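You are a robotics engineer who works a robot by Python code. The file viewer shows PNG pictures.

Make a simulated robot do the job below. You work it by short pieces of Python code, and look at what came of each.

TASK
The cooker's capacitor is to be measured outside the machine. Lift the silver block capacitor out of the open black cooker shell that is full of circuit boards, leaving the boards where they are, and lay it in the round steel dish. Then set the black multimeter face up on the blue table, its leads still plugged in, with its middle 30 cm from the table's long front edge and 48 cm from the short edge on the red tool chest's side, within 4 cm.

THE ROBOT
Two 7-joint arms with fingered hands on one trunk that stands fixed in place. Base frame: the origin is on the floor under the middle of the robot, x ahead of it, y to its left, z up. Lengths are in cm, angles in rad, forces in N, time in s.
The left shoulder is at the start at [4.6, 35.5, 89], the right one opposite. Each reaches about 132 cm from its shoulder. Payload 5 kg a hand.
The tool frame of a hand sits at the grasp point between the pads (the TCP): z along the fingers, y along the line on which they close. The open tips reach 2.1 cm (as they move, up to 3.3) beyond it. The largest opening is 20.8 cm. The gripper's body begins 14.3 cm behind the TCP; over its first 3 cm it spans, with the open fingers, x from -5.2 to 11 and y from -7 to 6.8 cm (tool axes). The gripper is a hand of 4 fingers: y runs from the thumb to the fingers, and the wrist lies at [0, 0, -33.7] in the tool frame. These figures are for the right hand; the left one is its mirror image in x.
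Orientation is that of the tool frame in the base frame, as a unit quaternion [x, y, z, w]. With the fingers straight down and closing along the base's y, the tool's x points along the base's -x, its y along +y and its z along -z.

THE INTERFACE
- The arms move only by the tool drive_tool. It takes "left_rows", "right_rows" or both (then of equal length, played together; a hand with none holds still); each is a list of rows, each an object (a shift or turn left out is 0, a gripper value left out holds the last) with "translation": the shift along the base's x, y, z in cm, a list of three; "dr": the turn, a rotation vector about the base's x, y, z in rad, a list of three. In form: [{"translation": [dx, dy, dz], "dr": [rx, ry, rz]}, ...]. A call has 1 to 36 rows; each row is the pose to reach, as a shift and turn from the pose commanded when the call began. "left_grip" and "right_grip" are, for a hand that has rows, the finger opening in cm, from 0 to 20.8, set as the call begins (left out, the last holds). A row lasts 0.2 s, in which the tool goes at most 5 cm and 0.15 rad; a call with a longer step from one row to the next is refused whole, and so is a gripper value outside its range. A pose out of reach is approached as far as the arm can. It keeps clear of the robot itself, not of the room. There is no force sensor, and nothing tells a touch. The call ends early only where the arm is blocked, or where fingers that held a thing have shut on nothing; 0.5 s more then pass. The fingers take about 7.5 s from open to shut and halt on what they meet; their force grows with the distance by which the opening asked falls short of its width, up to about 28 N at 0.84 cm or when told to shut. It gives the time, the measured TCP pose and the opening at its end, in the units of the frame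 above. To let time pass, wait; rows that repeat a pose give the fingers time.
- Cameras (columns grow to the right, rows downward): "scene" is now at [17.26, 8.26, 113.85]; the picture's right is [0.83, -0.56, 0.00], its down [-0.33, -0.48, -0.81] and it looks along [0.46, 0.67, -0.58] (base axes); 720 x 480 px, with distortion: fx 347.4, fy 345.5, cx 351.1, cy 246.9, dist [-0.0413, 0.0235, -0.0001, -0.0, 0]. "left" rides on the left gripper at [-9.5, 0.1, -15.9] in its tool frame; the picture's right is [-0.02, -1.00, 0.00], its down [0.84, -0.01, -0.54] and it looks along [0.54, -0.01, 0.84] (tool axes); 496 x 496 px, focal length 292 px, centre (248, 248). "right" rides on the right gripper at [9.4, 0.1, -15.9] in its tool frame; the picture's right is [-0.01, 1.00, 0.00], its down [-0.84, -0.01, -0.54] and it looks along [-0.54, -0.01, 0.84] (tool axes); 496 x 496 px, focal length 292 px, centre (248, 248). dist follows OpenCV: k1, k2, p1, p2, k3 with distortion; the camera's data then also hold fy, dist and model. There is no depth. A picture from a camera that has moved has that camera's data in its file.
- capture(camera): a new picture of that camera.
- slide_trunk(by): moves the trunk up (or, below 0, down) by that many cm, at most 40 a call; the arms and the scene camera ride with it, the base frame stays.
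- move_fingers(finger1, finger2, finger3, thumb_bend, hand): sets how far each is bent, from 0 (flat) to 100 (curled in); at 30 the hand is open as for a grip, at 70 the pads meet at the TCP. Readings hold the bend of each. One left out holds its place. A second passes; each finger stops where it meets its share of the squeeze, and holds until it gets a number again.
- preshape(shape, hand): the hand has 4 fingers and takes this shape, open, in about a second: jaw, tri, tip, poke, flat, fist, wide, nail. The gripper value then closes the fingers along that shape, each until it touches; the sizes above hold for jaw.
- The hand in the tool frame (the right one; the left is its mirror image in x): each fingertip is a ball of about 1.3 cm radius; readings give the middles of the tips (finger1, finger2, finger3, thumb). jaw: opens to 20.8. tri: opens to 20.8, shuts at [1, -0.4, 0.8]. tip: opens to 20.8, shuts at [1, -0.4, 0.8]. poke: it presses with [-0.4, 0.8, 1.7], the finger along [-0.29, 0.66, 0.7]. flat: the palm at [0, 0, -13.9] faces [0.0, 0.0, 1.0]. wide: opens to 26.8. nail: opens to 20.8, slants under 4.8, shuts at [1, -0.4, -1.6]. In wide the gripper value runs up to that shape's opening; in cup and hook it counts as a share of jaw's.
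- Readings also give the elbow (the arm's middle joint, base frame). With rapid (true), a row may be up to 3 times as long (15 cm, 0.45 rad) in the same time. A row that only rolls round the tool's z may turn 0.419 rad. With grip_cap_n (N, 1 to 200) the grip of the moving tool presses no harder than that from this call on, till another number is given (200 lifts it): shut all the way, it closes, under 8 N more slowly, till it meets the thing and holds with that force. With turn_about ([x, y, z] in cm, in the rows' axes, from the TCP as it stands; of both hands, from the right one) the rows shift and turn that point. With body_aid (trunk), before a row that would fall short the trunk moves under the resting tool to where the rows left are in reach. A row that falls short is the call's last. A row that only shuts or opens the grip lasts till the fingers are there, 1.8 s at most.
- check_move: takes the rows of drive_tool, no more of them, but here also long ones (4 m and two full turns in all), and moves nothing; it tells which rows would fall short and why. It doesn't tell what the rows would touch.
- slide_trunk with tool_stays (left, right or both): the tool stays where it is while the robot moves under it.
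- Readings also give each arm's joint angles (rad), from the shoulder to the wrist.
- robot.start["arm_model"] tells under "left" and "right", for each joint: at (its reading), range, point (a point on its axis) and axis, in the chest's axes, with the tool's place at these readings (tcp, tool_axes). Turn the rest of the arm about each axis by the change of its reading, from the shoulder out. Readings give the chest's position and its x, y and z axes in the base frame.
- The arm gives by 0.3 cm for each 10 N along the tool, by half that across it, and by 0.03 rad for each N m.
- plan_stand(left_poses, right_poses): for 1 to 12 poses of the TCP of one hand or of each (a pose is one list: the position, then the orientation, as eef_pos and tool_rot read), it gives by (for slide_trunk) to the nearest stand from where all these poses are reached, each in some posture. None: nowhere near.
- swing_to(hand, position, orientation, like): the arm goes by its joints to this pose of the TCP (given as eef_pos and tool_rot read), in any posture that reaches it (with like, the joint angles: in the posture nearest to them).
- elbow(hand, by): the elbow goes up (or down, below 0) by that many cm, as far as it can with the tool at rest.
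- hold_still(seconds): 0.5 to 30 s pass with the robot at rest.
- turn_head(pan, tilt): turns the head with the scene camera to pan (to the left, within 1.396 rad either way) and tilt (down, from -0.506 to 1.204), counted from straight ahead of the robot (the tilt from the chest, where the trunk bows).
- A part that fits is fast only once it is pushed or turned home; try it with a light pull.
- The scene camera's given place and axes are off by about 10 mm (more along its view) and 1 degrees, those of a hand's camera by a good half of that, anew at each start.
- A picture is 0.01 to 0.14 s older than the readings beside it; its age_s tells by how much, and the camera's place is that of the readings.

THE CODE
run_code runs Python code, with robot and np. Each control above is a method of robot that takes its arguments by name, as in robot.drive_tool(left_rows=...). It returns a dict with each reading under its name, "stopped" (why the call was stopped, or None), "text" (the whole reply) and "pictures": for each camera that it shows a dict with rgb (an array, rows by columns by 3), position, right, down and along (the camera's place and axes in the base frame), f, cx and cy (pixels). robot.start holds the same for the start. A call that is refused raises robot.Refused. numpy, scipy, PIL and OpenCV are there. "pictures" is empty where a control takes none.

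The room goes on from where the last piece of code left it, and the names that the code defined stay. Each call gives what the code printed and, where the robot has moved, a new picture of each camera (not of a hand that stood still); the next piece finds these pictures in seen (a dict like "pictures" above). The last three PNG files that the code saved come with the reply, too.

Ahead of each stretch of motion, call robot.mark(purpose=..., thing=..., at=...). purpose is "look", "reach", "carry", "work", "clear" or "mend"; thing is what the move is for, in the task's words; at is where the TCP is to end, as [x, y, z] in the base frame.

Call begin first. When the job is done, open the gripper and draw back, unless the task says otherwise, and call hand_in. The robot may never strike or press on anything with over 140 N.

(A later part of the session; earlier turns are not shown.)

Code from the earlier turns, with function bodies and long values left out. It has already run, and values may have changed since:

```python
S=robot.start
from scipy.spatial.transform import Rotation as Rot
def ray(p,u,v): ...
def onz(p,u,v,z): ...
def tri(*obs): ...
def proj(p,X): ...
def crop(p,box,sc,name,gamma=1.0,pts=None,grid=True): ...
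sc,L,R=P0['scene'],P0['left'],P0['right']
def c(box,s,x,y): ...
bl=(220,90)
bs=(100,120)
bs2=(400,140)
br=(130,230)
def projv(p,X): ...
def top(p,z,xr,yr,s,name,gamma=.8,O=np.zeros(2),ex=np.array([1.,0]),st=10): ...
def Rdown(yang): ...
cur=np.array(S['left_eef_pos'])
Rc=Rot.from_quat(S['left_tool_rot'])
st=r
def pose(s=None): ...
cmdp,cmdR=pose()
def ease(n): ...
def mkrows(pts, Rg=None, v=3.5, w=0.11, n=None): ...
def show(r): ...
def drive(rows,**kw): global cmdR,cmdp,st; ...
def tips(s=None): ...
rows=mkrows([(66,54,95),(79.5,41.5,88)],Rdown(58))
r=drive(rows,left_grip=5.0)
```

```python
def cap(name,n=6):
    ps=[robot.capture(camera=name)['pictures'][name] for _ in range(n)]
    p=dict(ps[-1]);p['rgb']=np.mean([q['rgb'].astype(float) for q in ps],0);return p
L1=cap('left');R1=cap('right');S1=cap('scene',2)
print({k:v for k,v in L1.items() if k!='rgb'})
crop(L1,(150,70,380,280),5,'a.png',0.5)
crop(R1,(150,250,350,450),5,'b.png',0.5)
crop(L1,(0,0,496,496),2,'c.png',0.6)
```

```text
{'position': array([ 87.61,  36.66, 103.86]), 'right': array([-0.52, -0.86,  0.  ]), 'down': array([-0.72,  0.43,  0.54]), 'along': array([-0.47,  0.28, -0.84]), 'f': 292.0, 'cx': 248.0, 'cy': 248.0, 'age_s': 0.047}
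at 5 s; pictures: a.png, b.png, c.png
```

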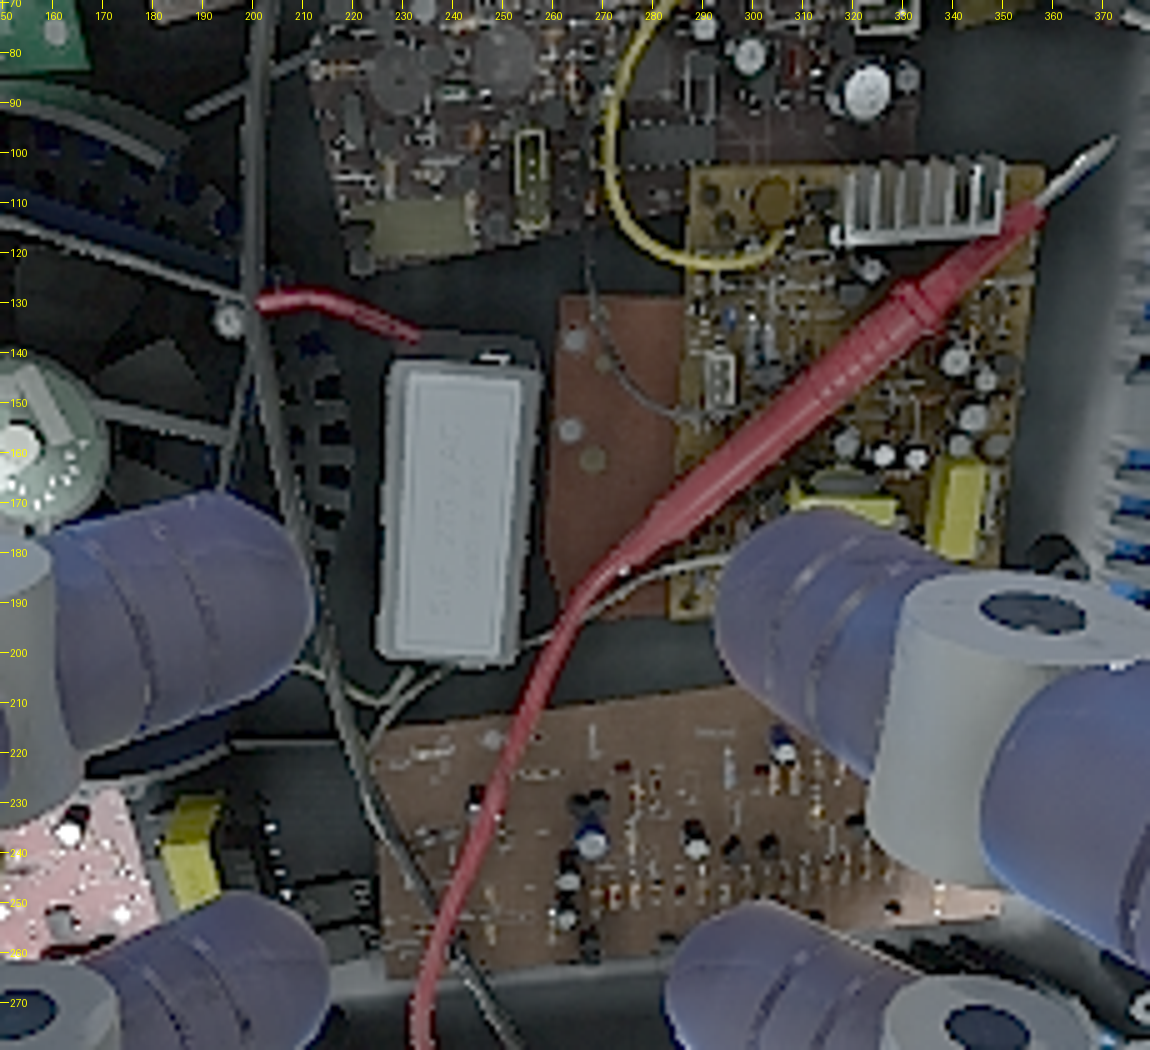

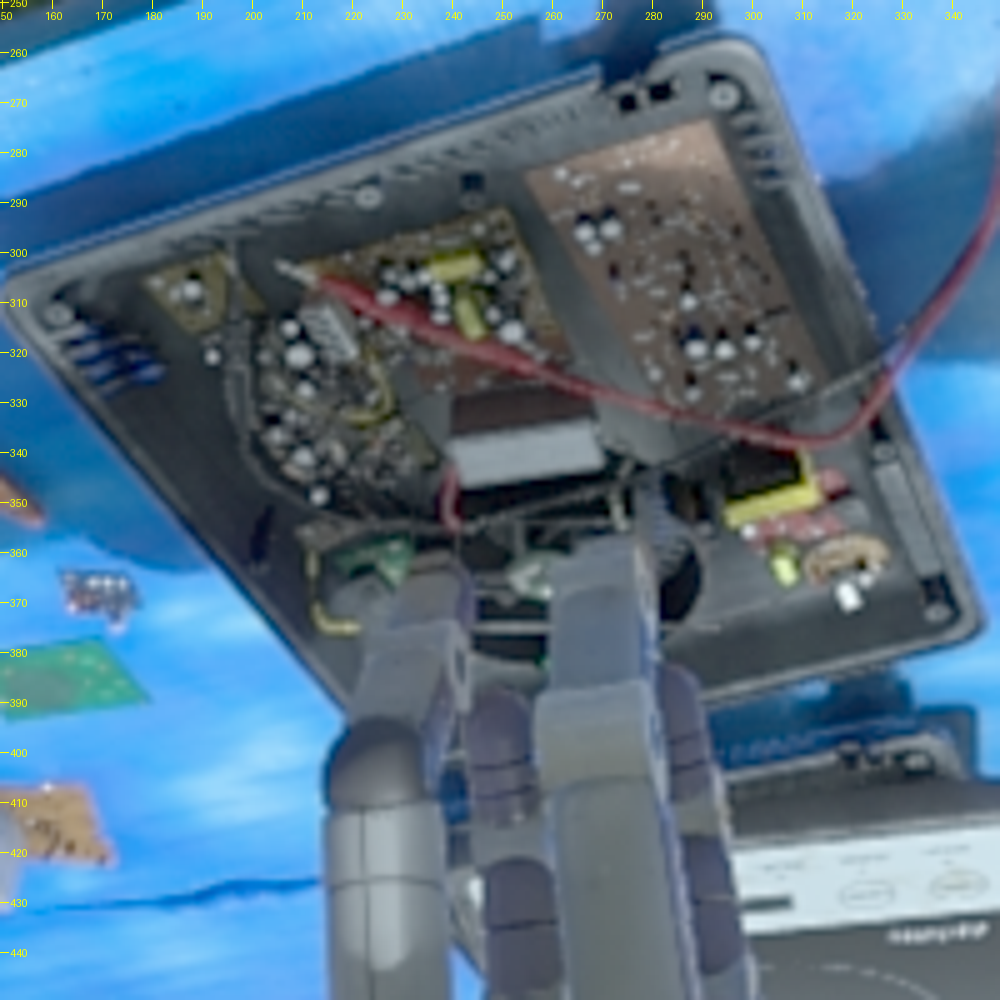

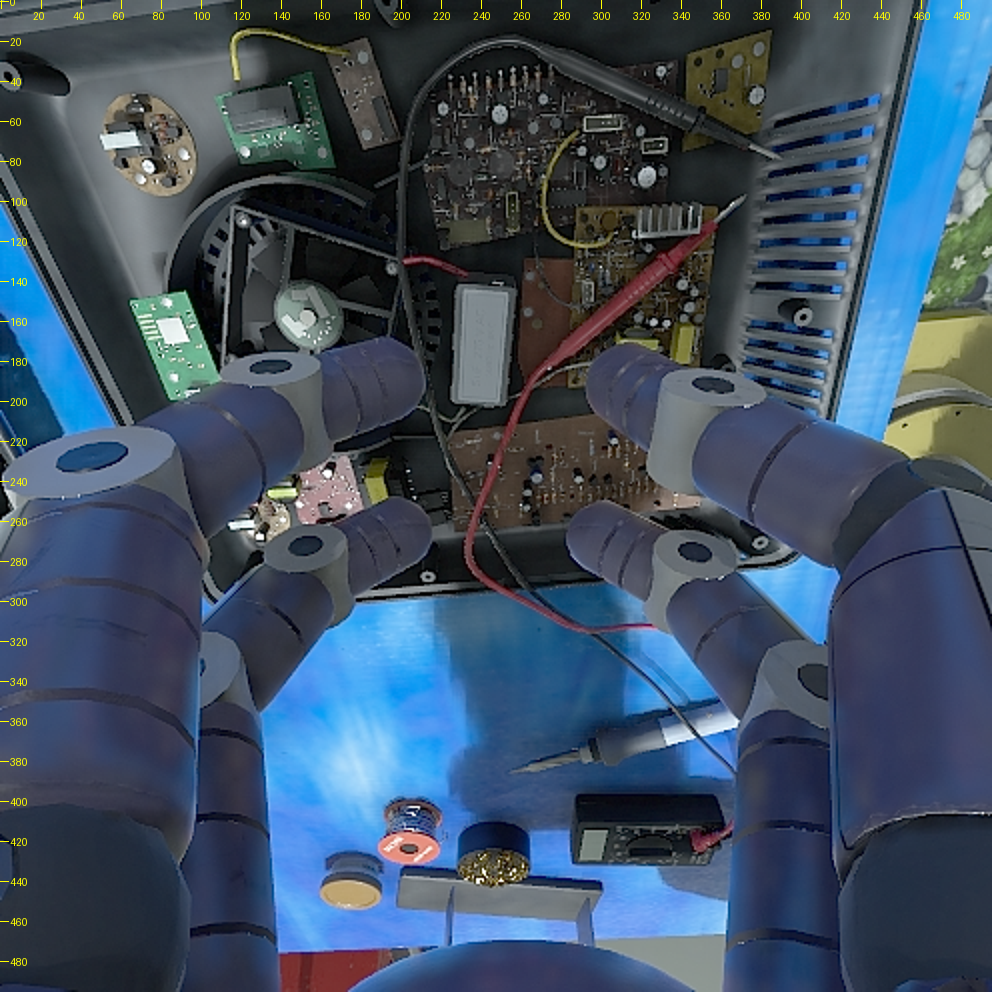

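```python
from scipy.optimize import least_squares
VIEW={'S':(sc,'s'),'R':(R,'r'),'L0':(L,'l'),'L1':(L1,'l')}
OBS={}
def add(k,**kw): OBS.setdefault(k,{}).update(kw)
for k,(a,b) in {'solder':((619,339),(762,315)),'standc':((295,340),(608,338)),'V1':((154,927),(311,426)),'V2':((282,919),(411,430)),'V3':((213,874),(376,475)),'V4':((120,610),(444,265)),'V5':((280,600),(529,268)),'V6':((263,496),(553,378)),'lcdTL':((552,748),(681,473)),'lcdBL':((555,790),(675,499)),'lid':((250,190),(610,277))}.items():
    add(k,L0=c(bl,4,*a),S=c(bs,4,*b))
for k,(a,b) in {'ga':((810,227),(253,803)),'gb':((1027,276),(50,762)),'gc':((872,274),(200,740)),'gd':((950,226),(107,824)),'ba':((543,545),(625,272)),'ptip':((780,502),(378,366)),'orange':((962,360),(145,622))}.items():
    add(k,S=c(bs2,5,*a),R=c(br,5,*b))
A=lambda x,y:c((150,70),5,x,y);B=lambda x,y:c((150,250),5,x,y);C=lambda x,y:c((0,0),2,x,y)
add('ptip',L1=A(1115,140))
add('cRF',L1=A(541,368),R=c(br,5,551,546),S=c((470,175),13,618,463));add('cRB',L1=A(391,360),R=c(br,5,563,588));add('cLB',L1=A(377,659),R=c(br,5,703,563));add('cLF',L1=A(520,666),R=c(br,5,696,521))
add('w',L1=A(867,93),R=B(299,355),S=c((470,175),13,962,503));add('b1',L1=A(592,844),R=B(696,349));add('b2',L1=A(696,846),R=B(688,301));add('b3',L1=A(568,881),R=B(724,350));add('b4',L1=A(567,917),R=B(751,342))
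add('s1',L1=C(802,316),R=B(369,196));add('s2',L1=C(761,542),R=B(724,95));add('s3',L1=C(428,577),R=B(886,452))
add('solder',L1=C(409,848));add('lid',L1=C(350,889));add('lcdTL',L1=C(584,860));add('lcdBL',L1=C(607,860));add('itip',L1=C(511,772),S=c(bs,4,946,410))
KN=[('L1',X,uv) for X,uv in zip(tips(),[A(205,598),A(237,982),A(757,990),A(823,620)])]
for v,X,uv in KN: print(proj(L1,X),uv)
def corr(p,e):
    M=np.c_[p['right'],p['down'],p['along']];q=dict(p)
    q['position']=p['position']+M@e[:3];M2=M@Rot.from_rotvec(e[3:]).as_matrix()
    q['right'],q['down'],q['along']=M2.T;return q
def BA():
    global E,PT
    ks=list(OBS);X0=np.array([tri(*[(VIEW[v][0],*uv) for v,uv in OBS[k].items()])[0] for k in ks])
    def res(x):
        E={'s':x[:6],'r':x[6:12],'l':x[12:18]};V={v:corr(p,E[g]) for v,(p,g) in VIEW.items()};o=[]
        for k,X in zip(ks,x[18:].reshape(-1,3)):
            for v,uv in OBS[k].items(): o+=list((proj(V[v],X)-uv)/0.7)
        for v,X,uv in KN: o+=list((proj(V[v],X)-uv)/2.0)
        for g,s in (('s',1),('r',.6),('l',.6)): o+=list(E[g][:3]/(0.7*s))+list(E[g][3:]/(0.012*s))
        return np.array(o)
    f=least_squares(res,np.r_[np.zeros(18),X0.ravel()],loss='soft_l1');x=f.x
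    E={'s':x[:6],'r':x[6:12],'l':x[12:18]};PT=dict(zip(ks,x[18:].reshape(-1,3)))
    print('rms',np.sqrt(np.mean(f.fun**2)),'max',abs(f.fun).max())
    for g in E: print(g,E[g][:3],np.degrees(E[g][3:]))
BA()
for k in PT: print(k,PT[k])
```

```text
[189.03 190.64] (190.5, 189.1)
[196.33 268.31] (196.9, 265.9)
[300.96 270.38] (300.9, 267.5)
[313.62 192.23] (314.1, 193.5)
rms 1.5585559534878235 max 18.373041038899284
s [ 0.95  0.84 -0.78] [ 0.01  0.33 -0.19]
r [ 0.29  0.27 -0.03] [-0.18  0.14  0.19]
l [-0.11  0.08 -0.18] [-0.05  0.25 -0.36]
solder [45.22 70.69 77.73]
standc [38.22 76.62 75.65]
V1 [21.29 65.64 81.46]
V2 [24.84 62.73 81.52]
V3 [23.07 64.18 79.01]
V4 [30.34 76.45 82.4 ]
V5 [33.84 73.46 82.47]
V6 [34.01 73.42 75.95]
lcdTL [35.13 58.81 77.51]
lcdBL [34.06 57.01 77.51]
lid [40.33 81.29 76.92]
ga [106.29  42.21  76.21]
gb [109.61  33.32  76.38]
gc [104.33  37.85  75.92]
gd [112.35  38.16  76.25]
ba [71.38 33.16 75.87]
ptip [80.03 29.11 76.81]
orange [98.23 30.94 76.48]
cRF [81.97 39.09 77.99]
cRB [83.42 41.21 78.01]
cLB [78.82 44.51 77.78]
cLF [77.29 42.22 77.91]
w [82.84 32.48 77.18]
b1 [72.57 43.12 77.03]
b2 [71.22 41.25 76.79]
b3 [71.95 44.04 76.93]
b4 [71.05 44.56 76.81]
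s1 [74.45 28.78 78.  ]
s2 [63.31 34.15 78.36]
s3 [70.61 51.41 78.32]
itip [49.11 58.18 76.61]
at 5 s; pictures: none, as the robot has not moved
```

```python
def resid(th=1.5):
    V={v:corr(p,E[g]) for v,(p,g) in VIEW.items()}
    for k in OBS:
        for v,uv in OBS[k].items():
            e=proj(V[v],PT[k])-uv
            if np.linalg.norm(e)>th: print(k,v,e)
resid()
np.set_printoptions(precision=4)
print({k:v for k,v in R1.items() if k!='rgb'});print({k:v for k,v in S1.items() if k!='rgb'})
np.set_printoptions(precision=2)
crop(L1,(150,330,380,480),5,'a.png',0.6)
```

```text
w S [ 4.01 12.86]
{'position': array([ 47.89,   9.32, 115.65]), 'right': array([-0.6806,  0.7326, -0.0013]), 'down': array([0.6168, 0.574 , 0.5386]), 'along': array([ 0.3954,  0.3657, -0.8425]), 'f': 292.0, 'cx': 248.0, 'cy': 248.0, 'age_s': 0.03}
{'position': array([ 17.26,   8.27, 113.89]), 'right': array([ 0.8267, -0.5627,  0.    ]), 'down': array([-0.3287, -0.4828, -0.8117]), 'along': array([ 0.4568,  0.671 , -0.584 ]), 'f': 347.4, 'cx': 351.1, 'cy': 246.9, 'fy': 345.5, 'dist': array([-0.0413,  0.0235, -0.0001, -0.    ,  0.    ]), 'model': 'radial', 'age_s': 0.032}
at 5 s; pictures: a.png
```

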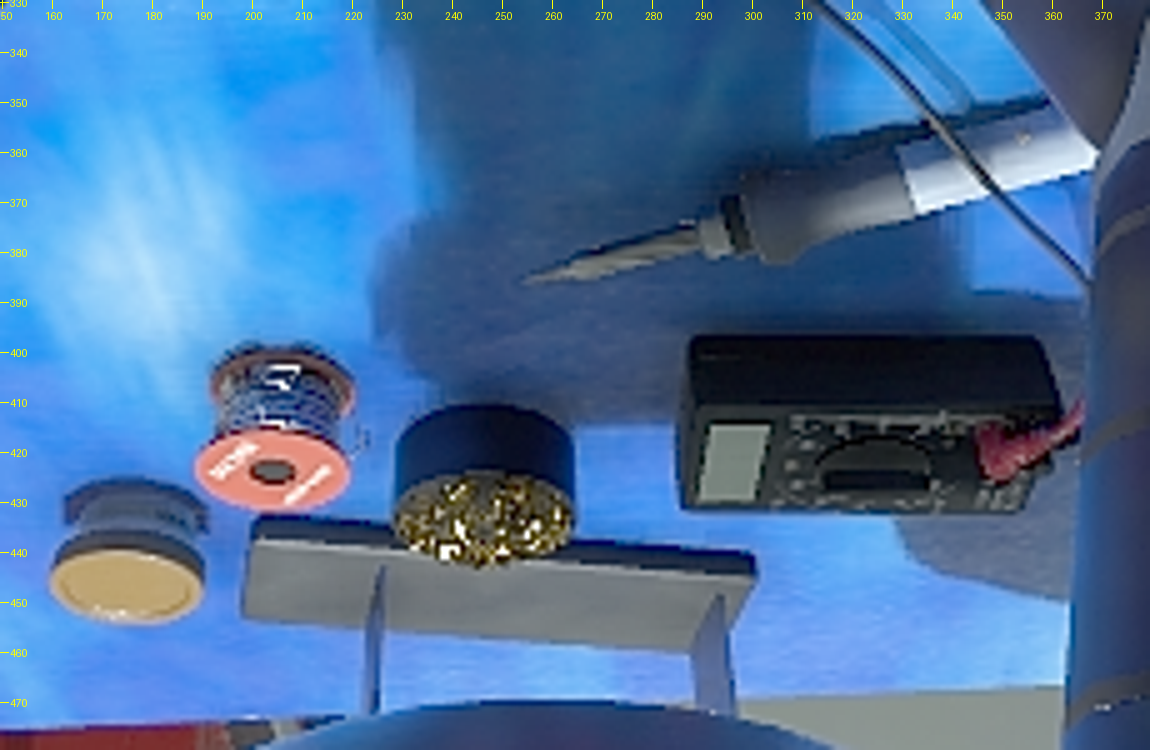

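```python
OBS['w']['S']=c((470,175),13,1033,677)
D=lambda x,y:c((150,330),5,x,y)
add('solder',L1=D(272,470));add('lid',L1=D(128,588));add('lcdTL',L1=D(699,502));add('lcdBL',L1=D(755,502));add('lcdTR',L1=D(711,424),S=c(bs,4,797,473));add('lcdBR',L1=D(770,424),S=c(bs,4,794,498));add('standc',L1=D(250,540));add('V6',L1=D(383,566))
BA();resid()
for k in PT: print(k,PT[k])
Lc,Rc_,Sc,L0c=corr(L1,E['l']),corr(R1,E['r']),corr(sc,E['s']),corr(L,E['l'])
def curve(pa,ptsa,pb,polyb):
    polyb=np.array(polyb);t=np.linspace(0,len(polyb)-1,400)
    D_=np.c_[np.interp(t,np.arange(len(polyb)),polyb[:,0]),np.interp(t,np.arange(len(polyb)),polyb[:,1])]
    for uv in ptsa:
        zs=np.arange(75,86,.05);d=[np.min(np.linalg.norm(D_-proj(pb,onz(pa,*uv,z)),axis=1)) for z in zs]
        i=np.argmin(d);print(onz(pa,*uv,zs[i]),round(d[i],2))
print('red');curve(Lc,[A(*q) for q in [(1030,215),(915,305),(790,415),(680,510),(590,590),(540,700),(490,830),(440,930)]],Rc_,[B(*q) for q in [(320,282),(400,318),(500,358),(560,382),(660,410),(740,432),(810,444),(850,432),(890,375),(950,290)]])
print('black');curve(Lc,[A(*q) for q in [(258,100),(252,300),(270,430),(295,540),(335,690),(380,820),(440,920)]],Rc_,[B(*q) for q in [(245,450),(290,495),(340,520),(420,528),(480,520),(540,505),(620,480),(680,458),(760,420),(880,365)]])
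crop(R1,(215,305,305,385),13,'a.png',0.4)
top(Lc,77.9,(70,92),(30,52),45,'b.png',0.5,st=2)
```

```text
rms 0.3811503209424936 max 1.7620728731450155
s [ 1.23  0.69 -0.69] [0.02 0.08 0.07]
r [ 0.24  0.23 -0.02] [-0.18  0.19  0.13]
l [-0.11  0.07 -0.21] [-0.07  0.26 -0.45]
solder [45.24 70.73 77.81]
standc [38.29 76.78 75.97]
V1 [21.43 65.79 81.68]
V2 [24.97 62.89 81.72]
V3 [23.2  64.33 79.23]
V4 [30.45 76.56 82.66]
V5 [33.93 73.59 82.7 ]
V6 [34.08 73.5  76.12]
lcdTL [35.24 59.   77.64]
lcdBL [34.19 57.24 77.63]
lid [40.31 81.34 77.34]
ga [106.9   42.61  75.75]
gb [110.56  33.75  75.73]
gc [104.95  38.22  75.43]
gd [113.3   38.64  75.62]
ba [71.38 33.22 75.81]
ptip [80.04 29.11 76.76]
orange [98.78 31.23 76.02]
cRF [81.96 39.11 77.93]
cRB [83.42 41.23 77.95]
cLB [78.81 44.53 77.73]
cLF [77.28 42.23 77.86]
w [82.85 32.42 77.03]
b1 [72.55 43.12 76.99]
b2 [71.2  41.25 76.75]
b3 [71.93 44.05 76.89]
b4 [71.03 44.57 76.77]
s1 [74.45 28.76 77.96]
s2 [63.29 34.13 78.34]
s3 [70.58 51.42 78.29]
itip [49.15 58.14 76.72]
lcdTR [39.78 56.26 77.55]
lcdBR [38.73 54.52 77.54]
red
[79.65 30.71 76.75] 0.1
[79.29 32.95 76.75] 0.15
[78.67 35.65 76.8 ] 0.18
[78.09 38.19 76.75] 0.16
[77.56 40.44 76.75] 0.1
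[76.25 42.33 77.35] 0.06
[74.56 44.5  78.15] 0.16
[73.22 46.52 78.6 ] 0.09
black
[87.81 41.   77.35] 0.05
[85.41 42.79 77.7 ] 0.1
[83.48 43.77 77.8 ] 0.09
[81.6  44.52 77.85] 0.09
[78.72 45.57 77.9 ] 0.08
[75.8  46.41 77.9 ] 0.14
[73.24 46.52 78.25] 0.11
at 5 s; pictures: a.png, b.png
```

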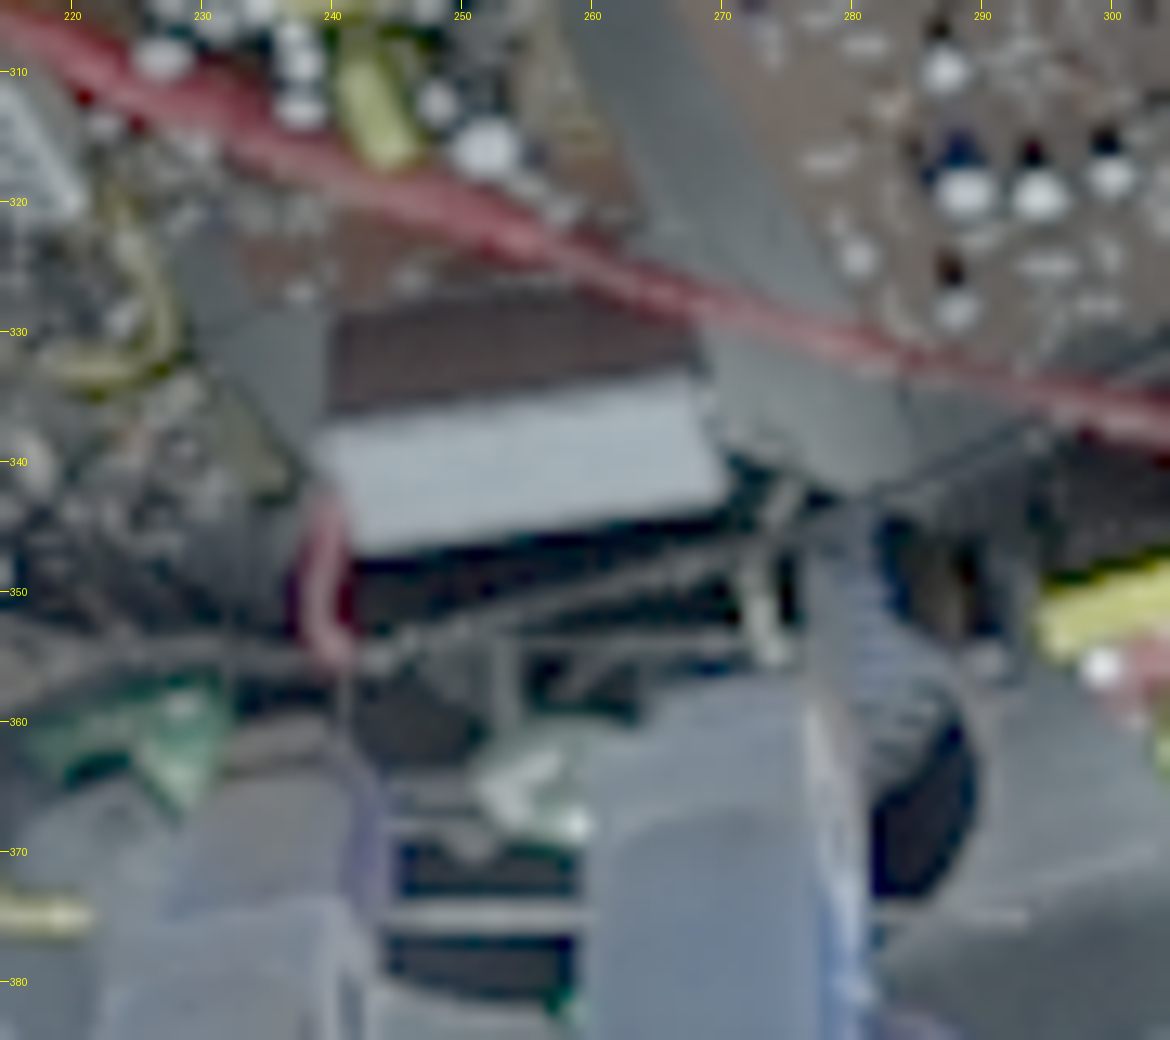

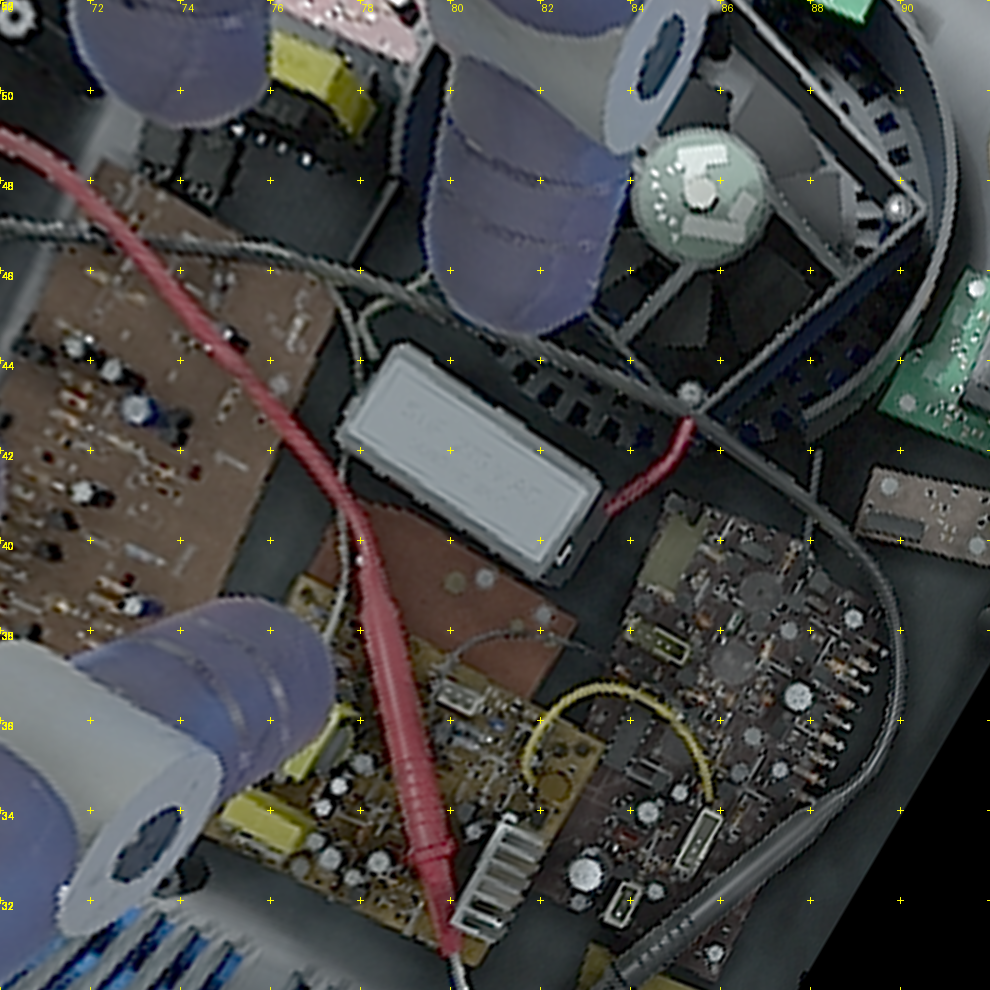

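```python
def Rtilt(yang,th): return Rdown(yang)*Rot.from_rotvec([0,-np.radians(th),0])
Rg=Rtilt(55.3,22);print(Rg.as_matrix())
ca=np.radians(-34.7);eu=np.array([np.cos(ca),np.sin(ca),0]);ev=np.array([-eu[1],eu[0],0]);ez=np.array([0,0,1.])
capc=np.array([80.37,41.78,77.9])
pin=np.array([2.93,0,0.8])
G=capc+1.0*eu-0.65*ez
pre=G-1.2*ev+3.6*ez-Rg.apply(pin);print(pre,G-Rg.apply(pin))
cmdp,cmdR=pose()
rows=mkrows([pre],Rg,v=2,w=0.08)
ck=robot.check_move(left_rows=rows+[{'translation':list(G-Rg.apply(pin)-cmdp),'dr':rows[-1]['dr']}]);print(ck['text'])
if ck['text'].startswith('every'):
    robot.mark(purpose='reach',thing='silver block capacitor',at=list(G-Rg.apply(pin)))
    drive(rows,left_grip=3.5);print(tips())
    L2=cap('left');R2=cap('right')
    crop(L2,(140,140,370,370),5,'a.png',0.5,pts=None)
    crop(R2,(200,290,320,410),9,'b.png',0.5)
```

```text
[[-0.76  0.57  0.31]
 [ 0.53  0.82 -0.21]
 [-0.37  0.   -0.93]]
[82.5  38.85 82.69] [83.18 39.83 79.09]
every row is in reach
left fingertips at the last pose, as now bent (base frame): [[87.8, 41.2, 79.4], [83.4, 44.3, 77.2], [79.2, 38.2, 77.2], [83.5, 35.0, 79.4]]
t 6.6 stopped None
  left_eef_pos [82.54, 38.71, 82.63]
  left_tool_rot [0.294, 0.937, -0.054, 0.18]
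  left_width 3.43
  left_bend [64.0, 64.0, 63.0, 63.0]
  left_fingertips [[-2.91, 2.97, 0.84], [2.92, 2.92, 0.78], [2.88, -3.0, 0.92], [-2.93, -2.99, 0.85]]
  left_joint angles [-0.717, 2.302, 0.993, 1.627, -1.115, 1.192, -1.532]
  left_elbow [32.51, 71.35, 112.23]
  chest position [2.58, -0.03, 89.16]
[[86.71 39.43 82.94]
 [82.22 42.5  80.84]
 [78.91 37.59 80.7 ]
 [83.33 34.52 82.91]]
at 7 s; pictures: scene, left, a.png, b.png
```

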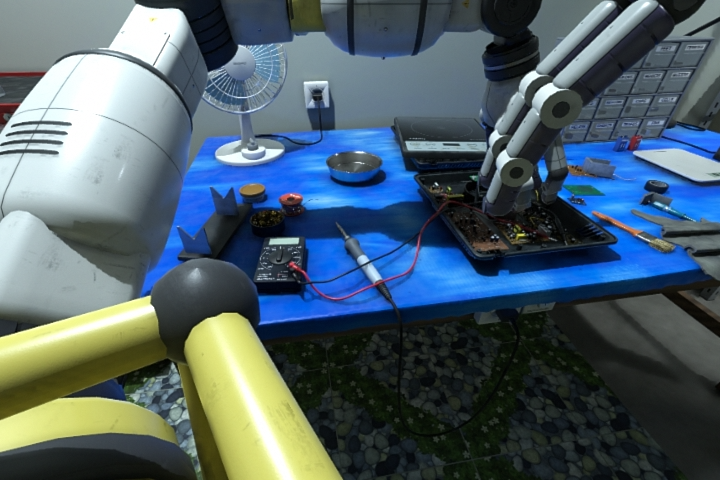

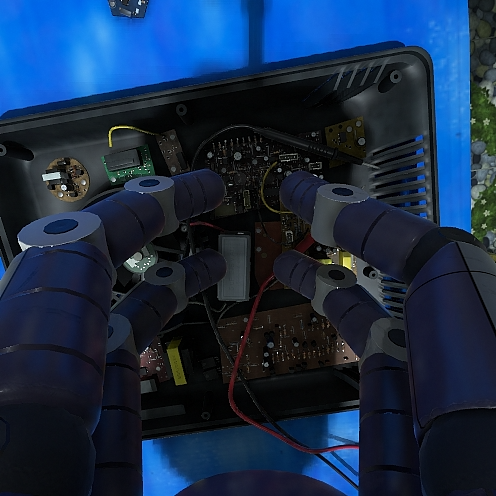

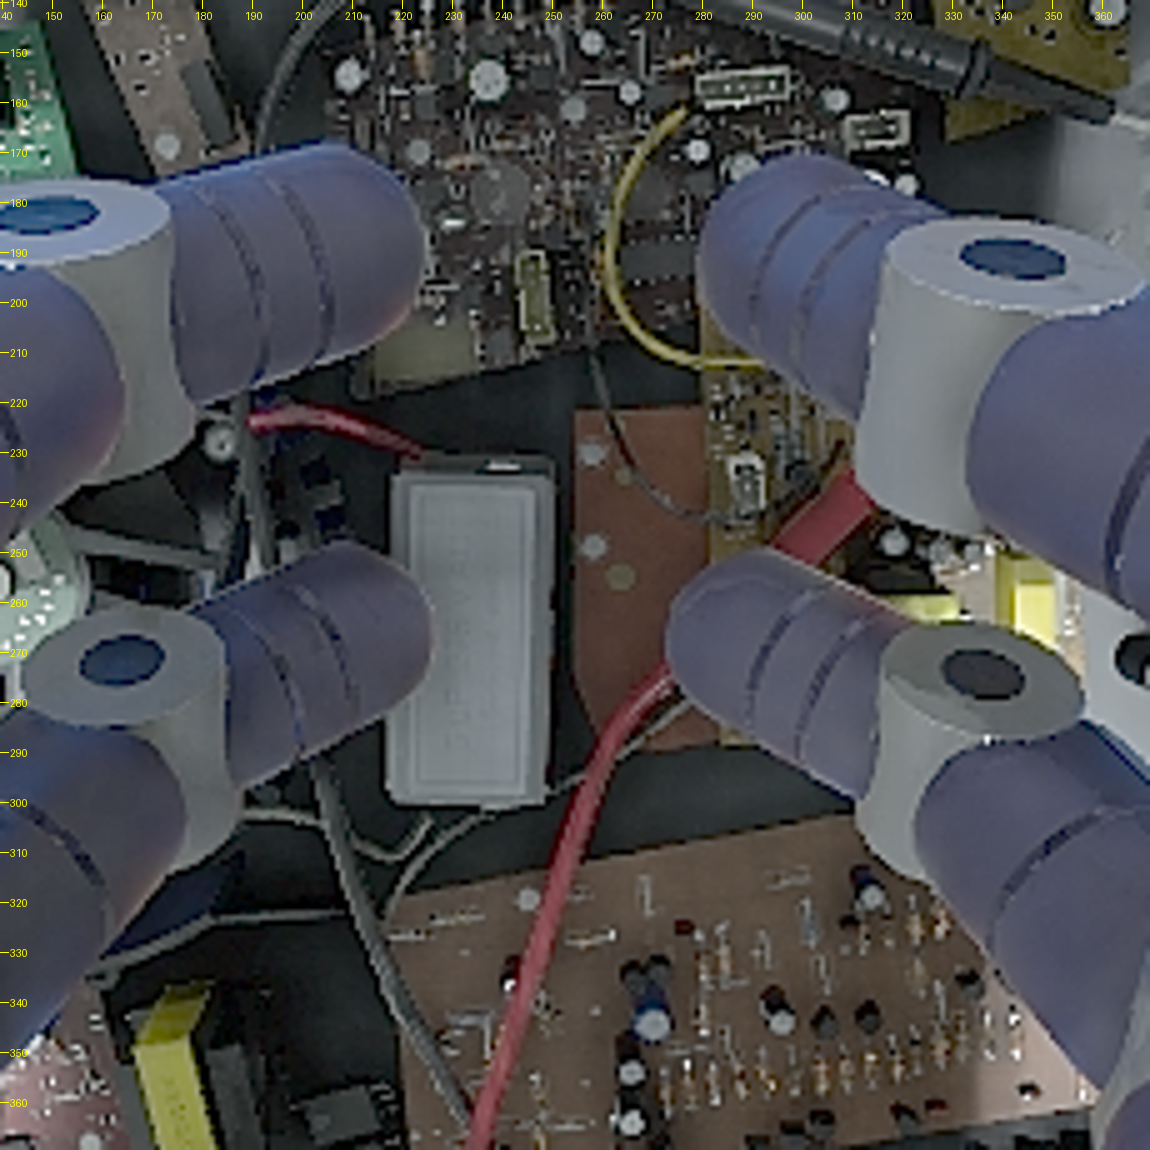

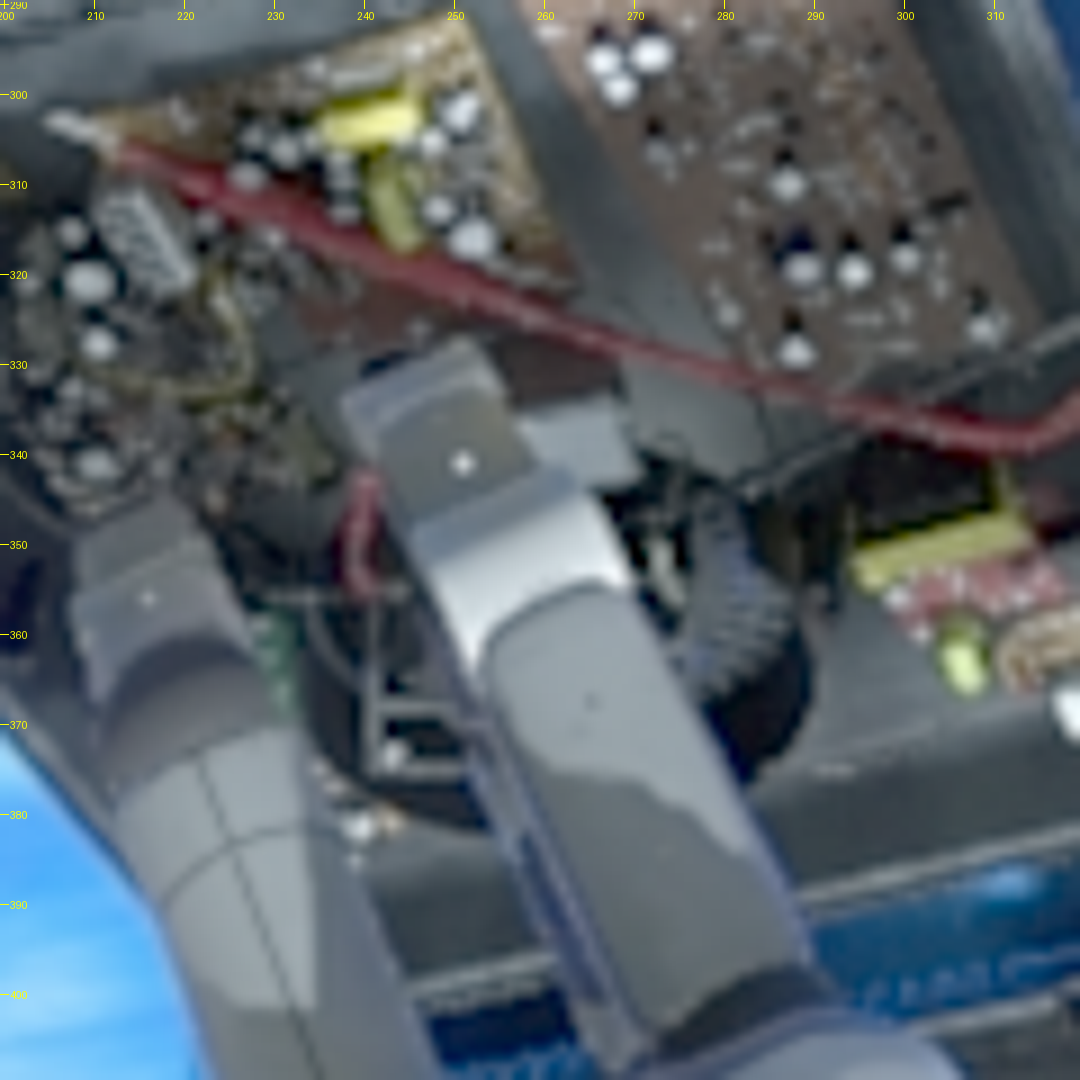

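```python
F=lambda x,y:c((140,140),5,x,y)
VIEW['L2']=(L2,'l')
new={'cRF':F(555,475),'cRB':F(390,473),'cLB':F(386,804),'cLF':F(549,806),'b1':F(652,1023),'b2':F(781,1020),'b3':F(631,1072),'b4':F(631,1123)}
L2c=corr(L2,E['l'])
for k,uv in new.items(): print(k,proj(L2c,PT[k])-uv);add(k,L2=uv)
add('p1',L1=A(574,339),L2=F(592,452));add('p2',L1=A(570,430),L2=F(593,546));add('p3',L1=A(592,459),L2=F(620,577));add('fs',L1=A(229,321),L2=F(220,441));add('p4',L1=A(492,739),L2=F(528,899));add('b5',L1=A(785,751),L2=F(871,896));add('w2',L1=C(499,114),L2=F(488,79))
KN+=[('L2',X,uv) for X,uv in zip(tips(),[F(318,245),F(340,630),F(758,638),F(806,262)])]
BA();resid()
for k in ['cRF','cRB','cLB','cLF','p1','p2','p3','p4','fs','w2','s1','s2','s3','lcdTL']: print(k,PT[k])
print(np.mean([PT[k] for k in ['cRF','cRB','cLB','cLF']],0))
```

```text
cRF [-1.31 -2.13]
cRB [-0.6  -2.15]
cLB [-0.48 -1.93]
cLF [-0.25 -1.81]
b1 [-0.08 -1.83]
b2 [-0.7  -1.75]
b3 [-0.87 -1.75]
b4 [-0.36 -2.31]
rms 0.5013319162194315 max 2.833511317630567
s [ 1.26  0.8  -0.46] [-0.11  0.06  0.21]
r [0.28 0.09 0.06] [0.01 0.18 0.16]
l [-0.18 -0.18  0.11] [-0.16  0.45 -0.27]
cRF [81.9  39.06 77.52]
cRB [83.38 41.21 77.51]
cLB [78.76 44.53 77.29]
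cLF [77.23 42.23 77.42]
p1 [81.52 38.45 74.99]
p2 [80.1  39.35 75.04]
p3 [79.25 39.29 74.6 ]
p4 [75.19 44.03 75.21]
fs [85.3  43.28 77.17]
w2 [87.72 36.46 75.66]
s1 [74.38 28.72 77.56]
s2 [63.19 34.11 77.95]
s3 [70.51 51.45 77.84]
lcdTL [35.27 58.98 77.38]
[80.32 41.75 77.44]
at 7 s; pictures: none, as the robot has not moved
```

```python
def ballpts(p,X,r=1.3,n=24):
    d=X-p['position'];D_=np.linalg.norm(d);d=d/D_;a=np.cross(d,[0,0,1.]);a/=np.linalg.norm(a);b=np.cross(d,a)
    return [X+r/np.sqrt(1-(r/D_)**2)*(np.cos(t)*a+np.sin(t)*b) for t in np.linspace(0,2*np.pi,n,endpoint=False)]+[X]
T1=np.array([k[1] for k in KN[:4]]);T2=tips()
q=corr(R1,E['r']);crop(q,(210,345,300,415),12,'a.png',0.6,pts=sum([ballpts(q,X) for X in T1],[]))
q=corr(R2,E['r']);crop(q,(195,315,285,385),12,'b.png',0.6,pts=sum([ballpts(q,X) for X in T2],[]))
q=corr(L2,E['l']);crop(q,(170,160,330,300),7,'c.png',0.6,pts=sum([ballpts(q,X) for X in T2],[]))
```

```text
at 7 s; pictures: a.png, b.png, c.png
```

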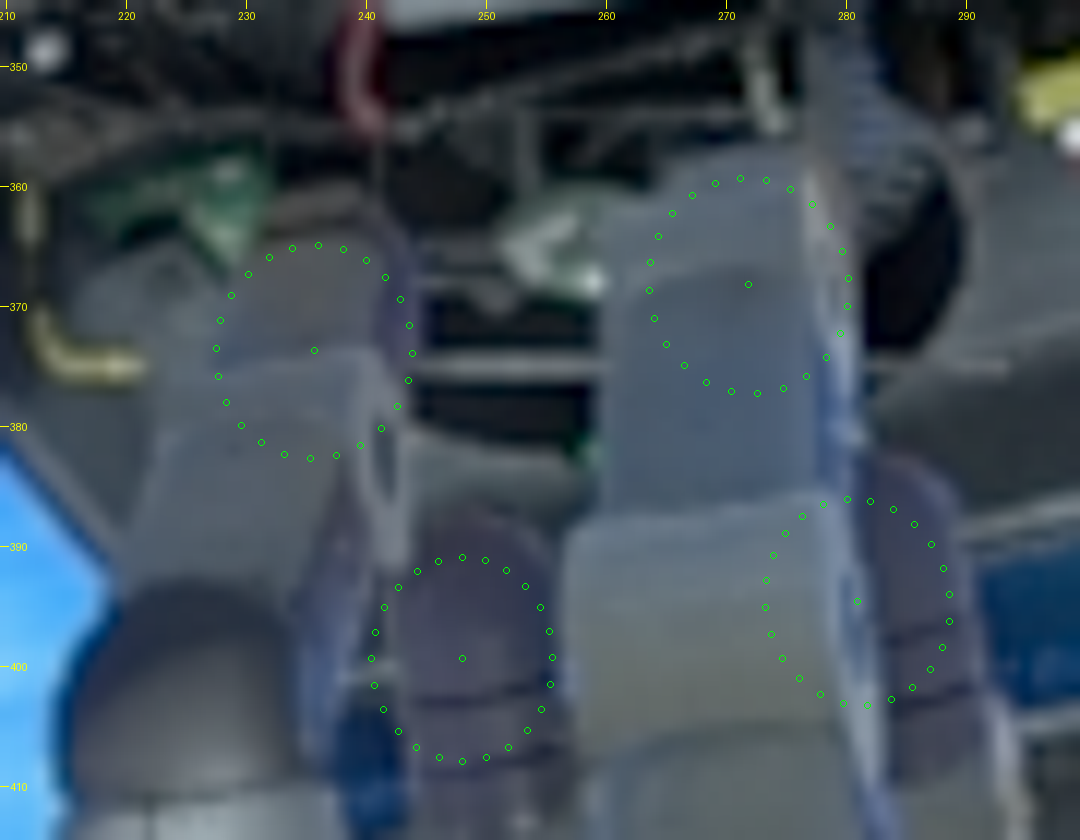

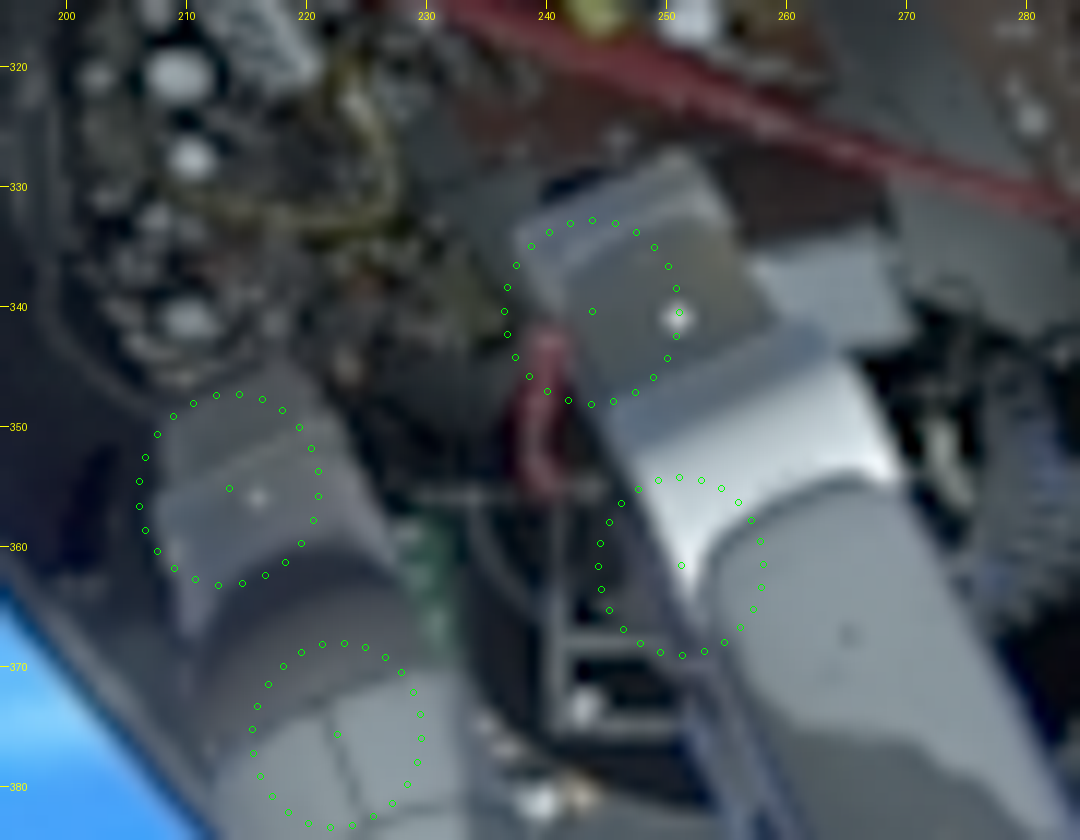

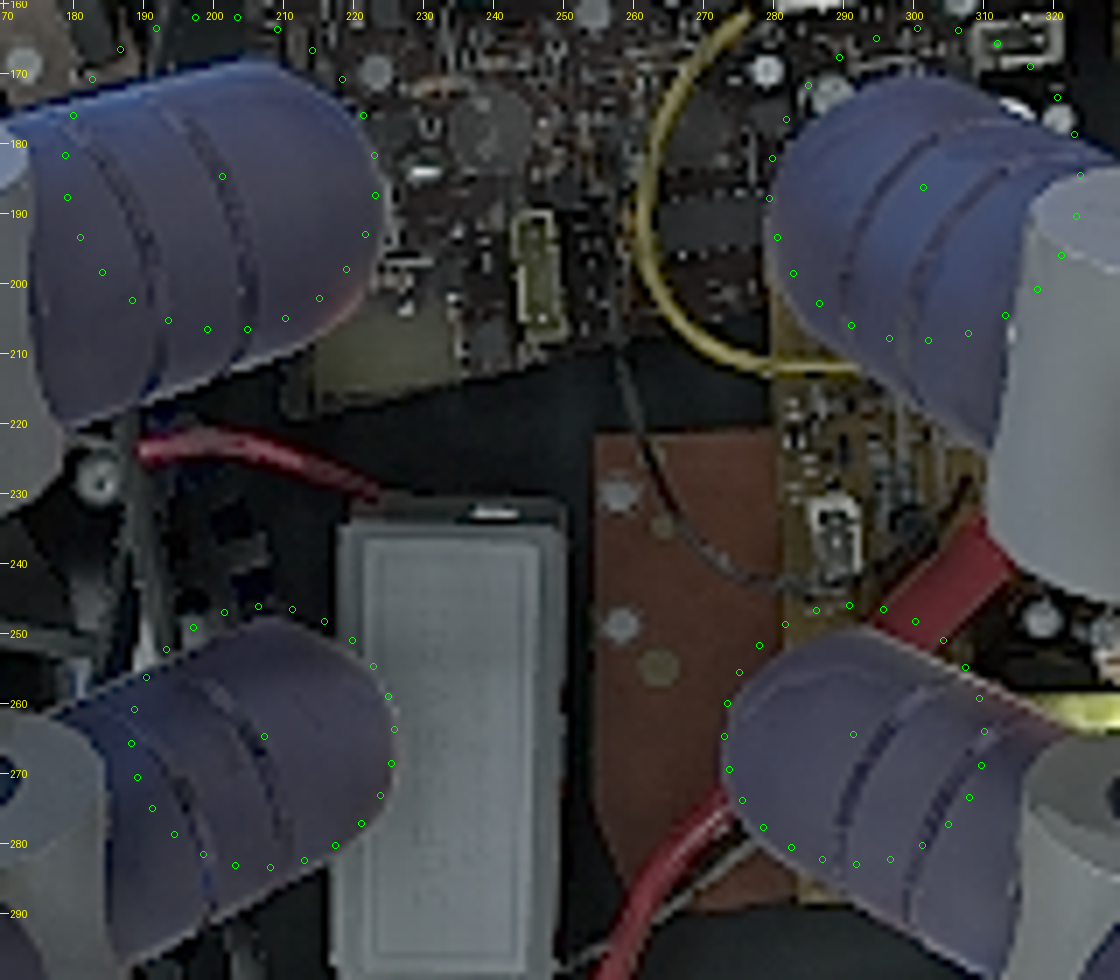

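```python
TR=np.array(S['right_eef_pos'])+Rot.from_quat(S['right_tool_rot']).apply(np.array(S['right_fingertips']));T0=tips(S)
q=corr(R,E['r']);crop(q,(0,150,496,320),3,'a.png',0.6,pts=sum([ballpts(q,X) for X in TR],[]))
q=corr(sc,E['s']);crop(q,(465,150,545,225),11,'b.png',0.6,pts=sum([ballpts(q,X) for X in TR[:2]],[]))
crop(q,(135,85,295,145),8,'c.png',0.6,pts=sum([ballpts(q,X,n=12) for X in T0],[]))
```

```text
at 7 s; pictures: a.png, b.png, c.png
```

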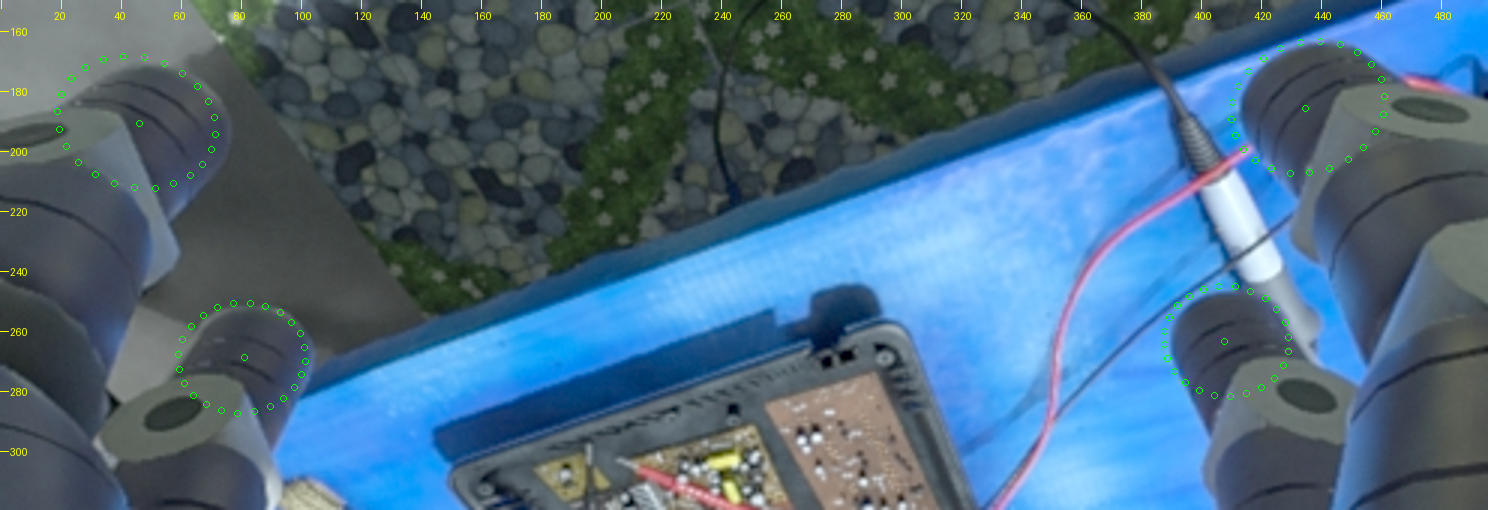

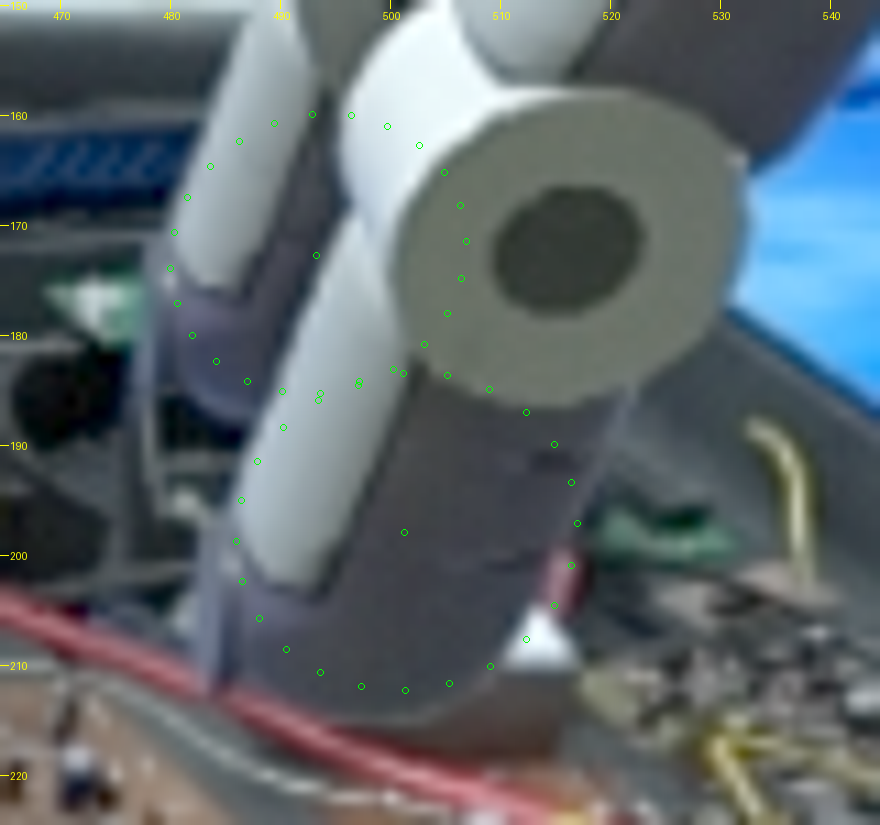

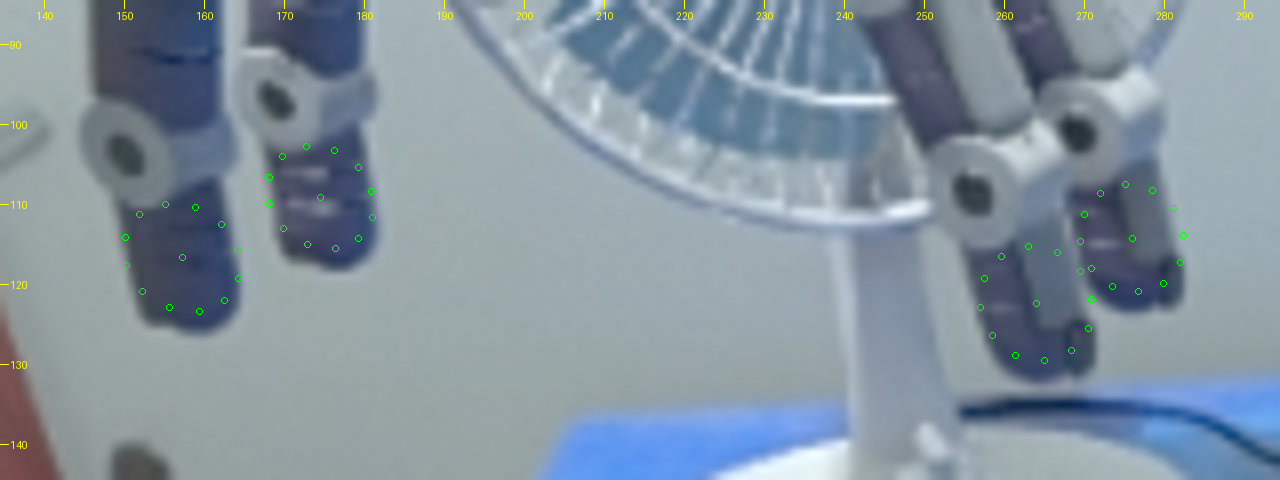

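```python
VIEW['R1']=(R1,'r');VIEW['R2']=(R2,'r')
def kn(v,X,d): 
    p,g=VIEW[v];return (v,X,proj(corr(p,E[g]),X)+np.array(d))
KN2=[kn('R1',T1[0],(1,-4)),kn('R1',T1[1],(1.2,-3.8)),kn('R1',T1[3],(1,-4.5)),
 kn('L2',T2[0],(1,4)),kn('L2',T2[1],(0,2.5)),kn('L2',T2[2],(0,3)),kn('L2',T2[3],(0,4.5)),
 kn('R',TR[0],(3,1.5)),kn('R',TR[1],(2.5,1.5)),kn('R',TR[2],(3,1.5)),kn('R',TR[3],(4.5,2.5)),
 kn('S',TR[0],(-.5,2.5)),kn('S',TR[1],(-.5,2.5))]+[kn('S',X,(0,2.5)) for X in T0]
KN=KN[:4]+KN2+KN2
BA();resid()
for k in ['cRF','cRB','cLB','cLF','p1','p2','p3','p4','fs','w2','s1','s2','s3','lcdTL','ga','gb','gc','gd','ba']: print(k,PT[k])
print(np.mean([PT[k] for k in ['cRF','cRB','cLB','cLF']],0))
q=corr(R,E['r'])
for z in (75.3,75.5,75.7): print(z,proj(q,[*PT['cRF'][:2],z]))
```

```text
rms 0.5407207868070151 max 3.20162414101884
s [ 1.17  0.68 -0.65] [0.05 0.15 0.27]
r [ 0.04 -0.19 -0.02] [-0.55  0.27  0.26]
l [-0.19 -0.46  0.01] [-0.6   0.43 -0.14]
cRF [82.05 38.98 77.87]
cRB [83.53 41.09 77.93]
cLB [78.96 44.39 77.68]
cLF [77.43 42.13 77.78]
p1 [81.62 38.4  75.18]
p2 [80.2 39.3 75.2]
p3 [79.35 39.25 74.75]
p4 [75.26 44.02 75.27]
fs [85.41 43.16 77.44]
w2 [87.78 36.41 75.94]
s1 [74.55 28.73 77.76]
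s2 [63.37 34.09 78.15]
s3 [70.75 51.32 78.17]
lcdTL [35.28 59.11 77.67]
ga [107.84  42.87  75.3 ]
gb [111.6   33.91  75.21]
gc [105.82  38.42  74.97]
gd [114.5   38.91  75.06]
ba [71.53 33.22 75.62]
[80.49 41.65 77.82]
75.3 [239.52 327.98]
75.5 [239.5  328.75]
75.7 [239.48 329.53]
at 7 s; pictures: none, as the robot has not moved
```

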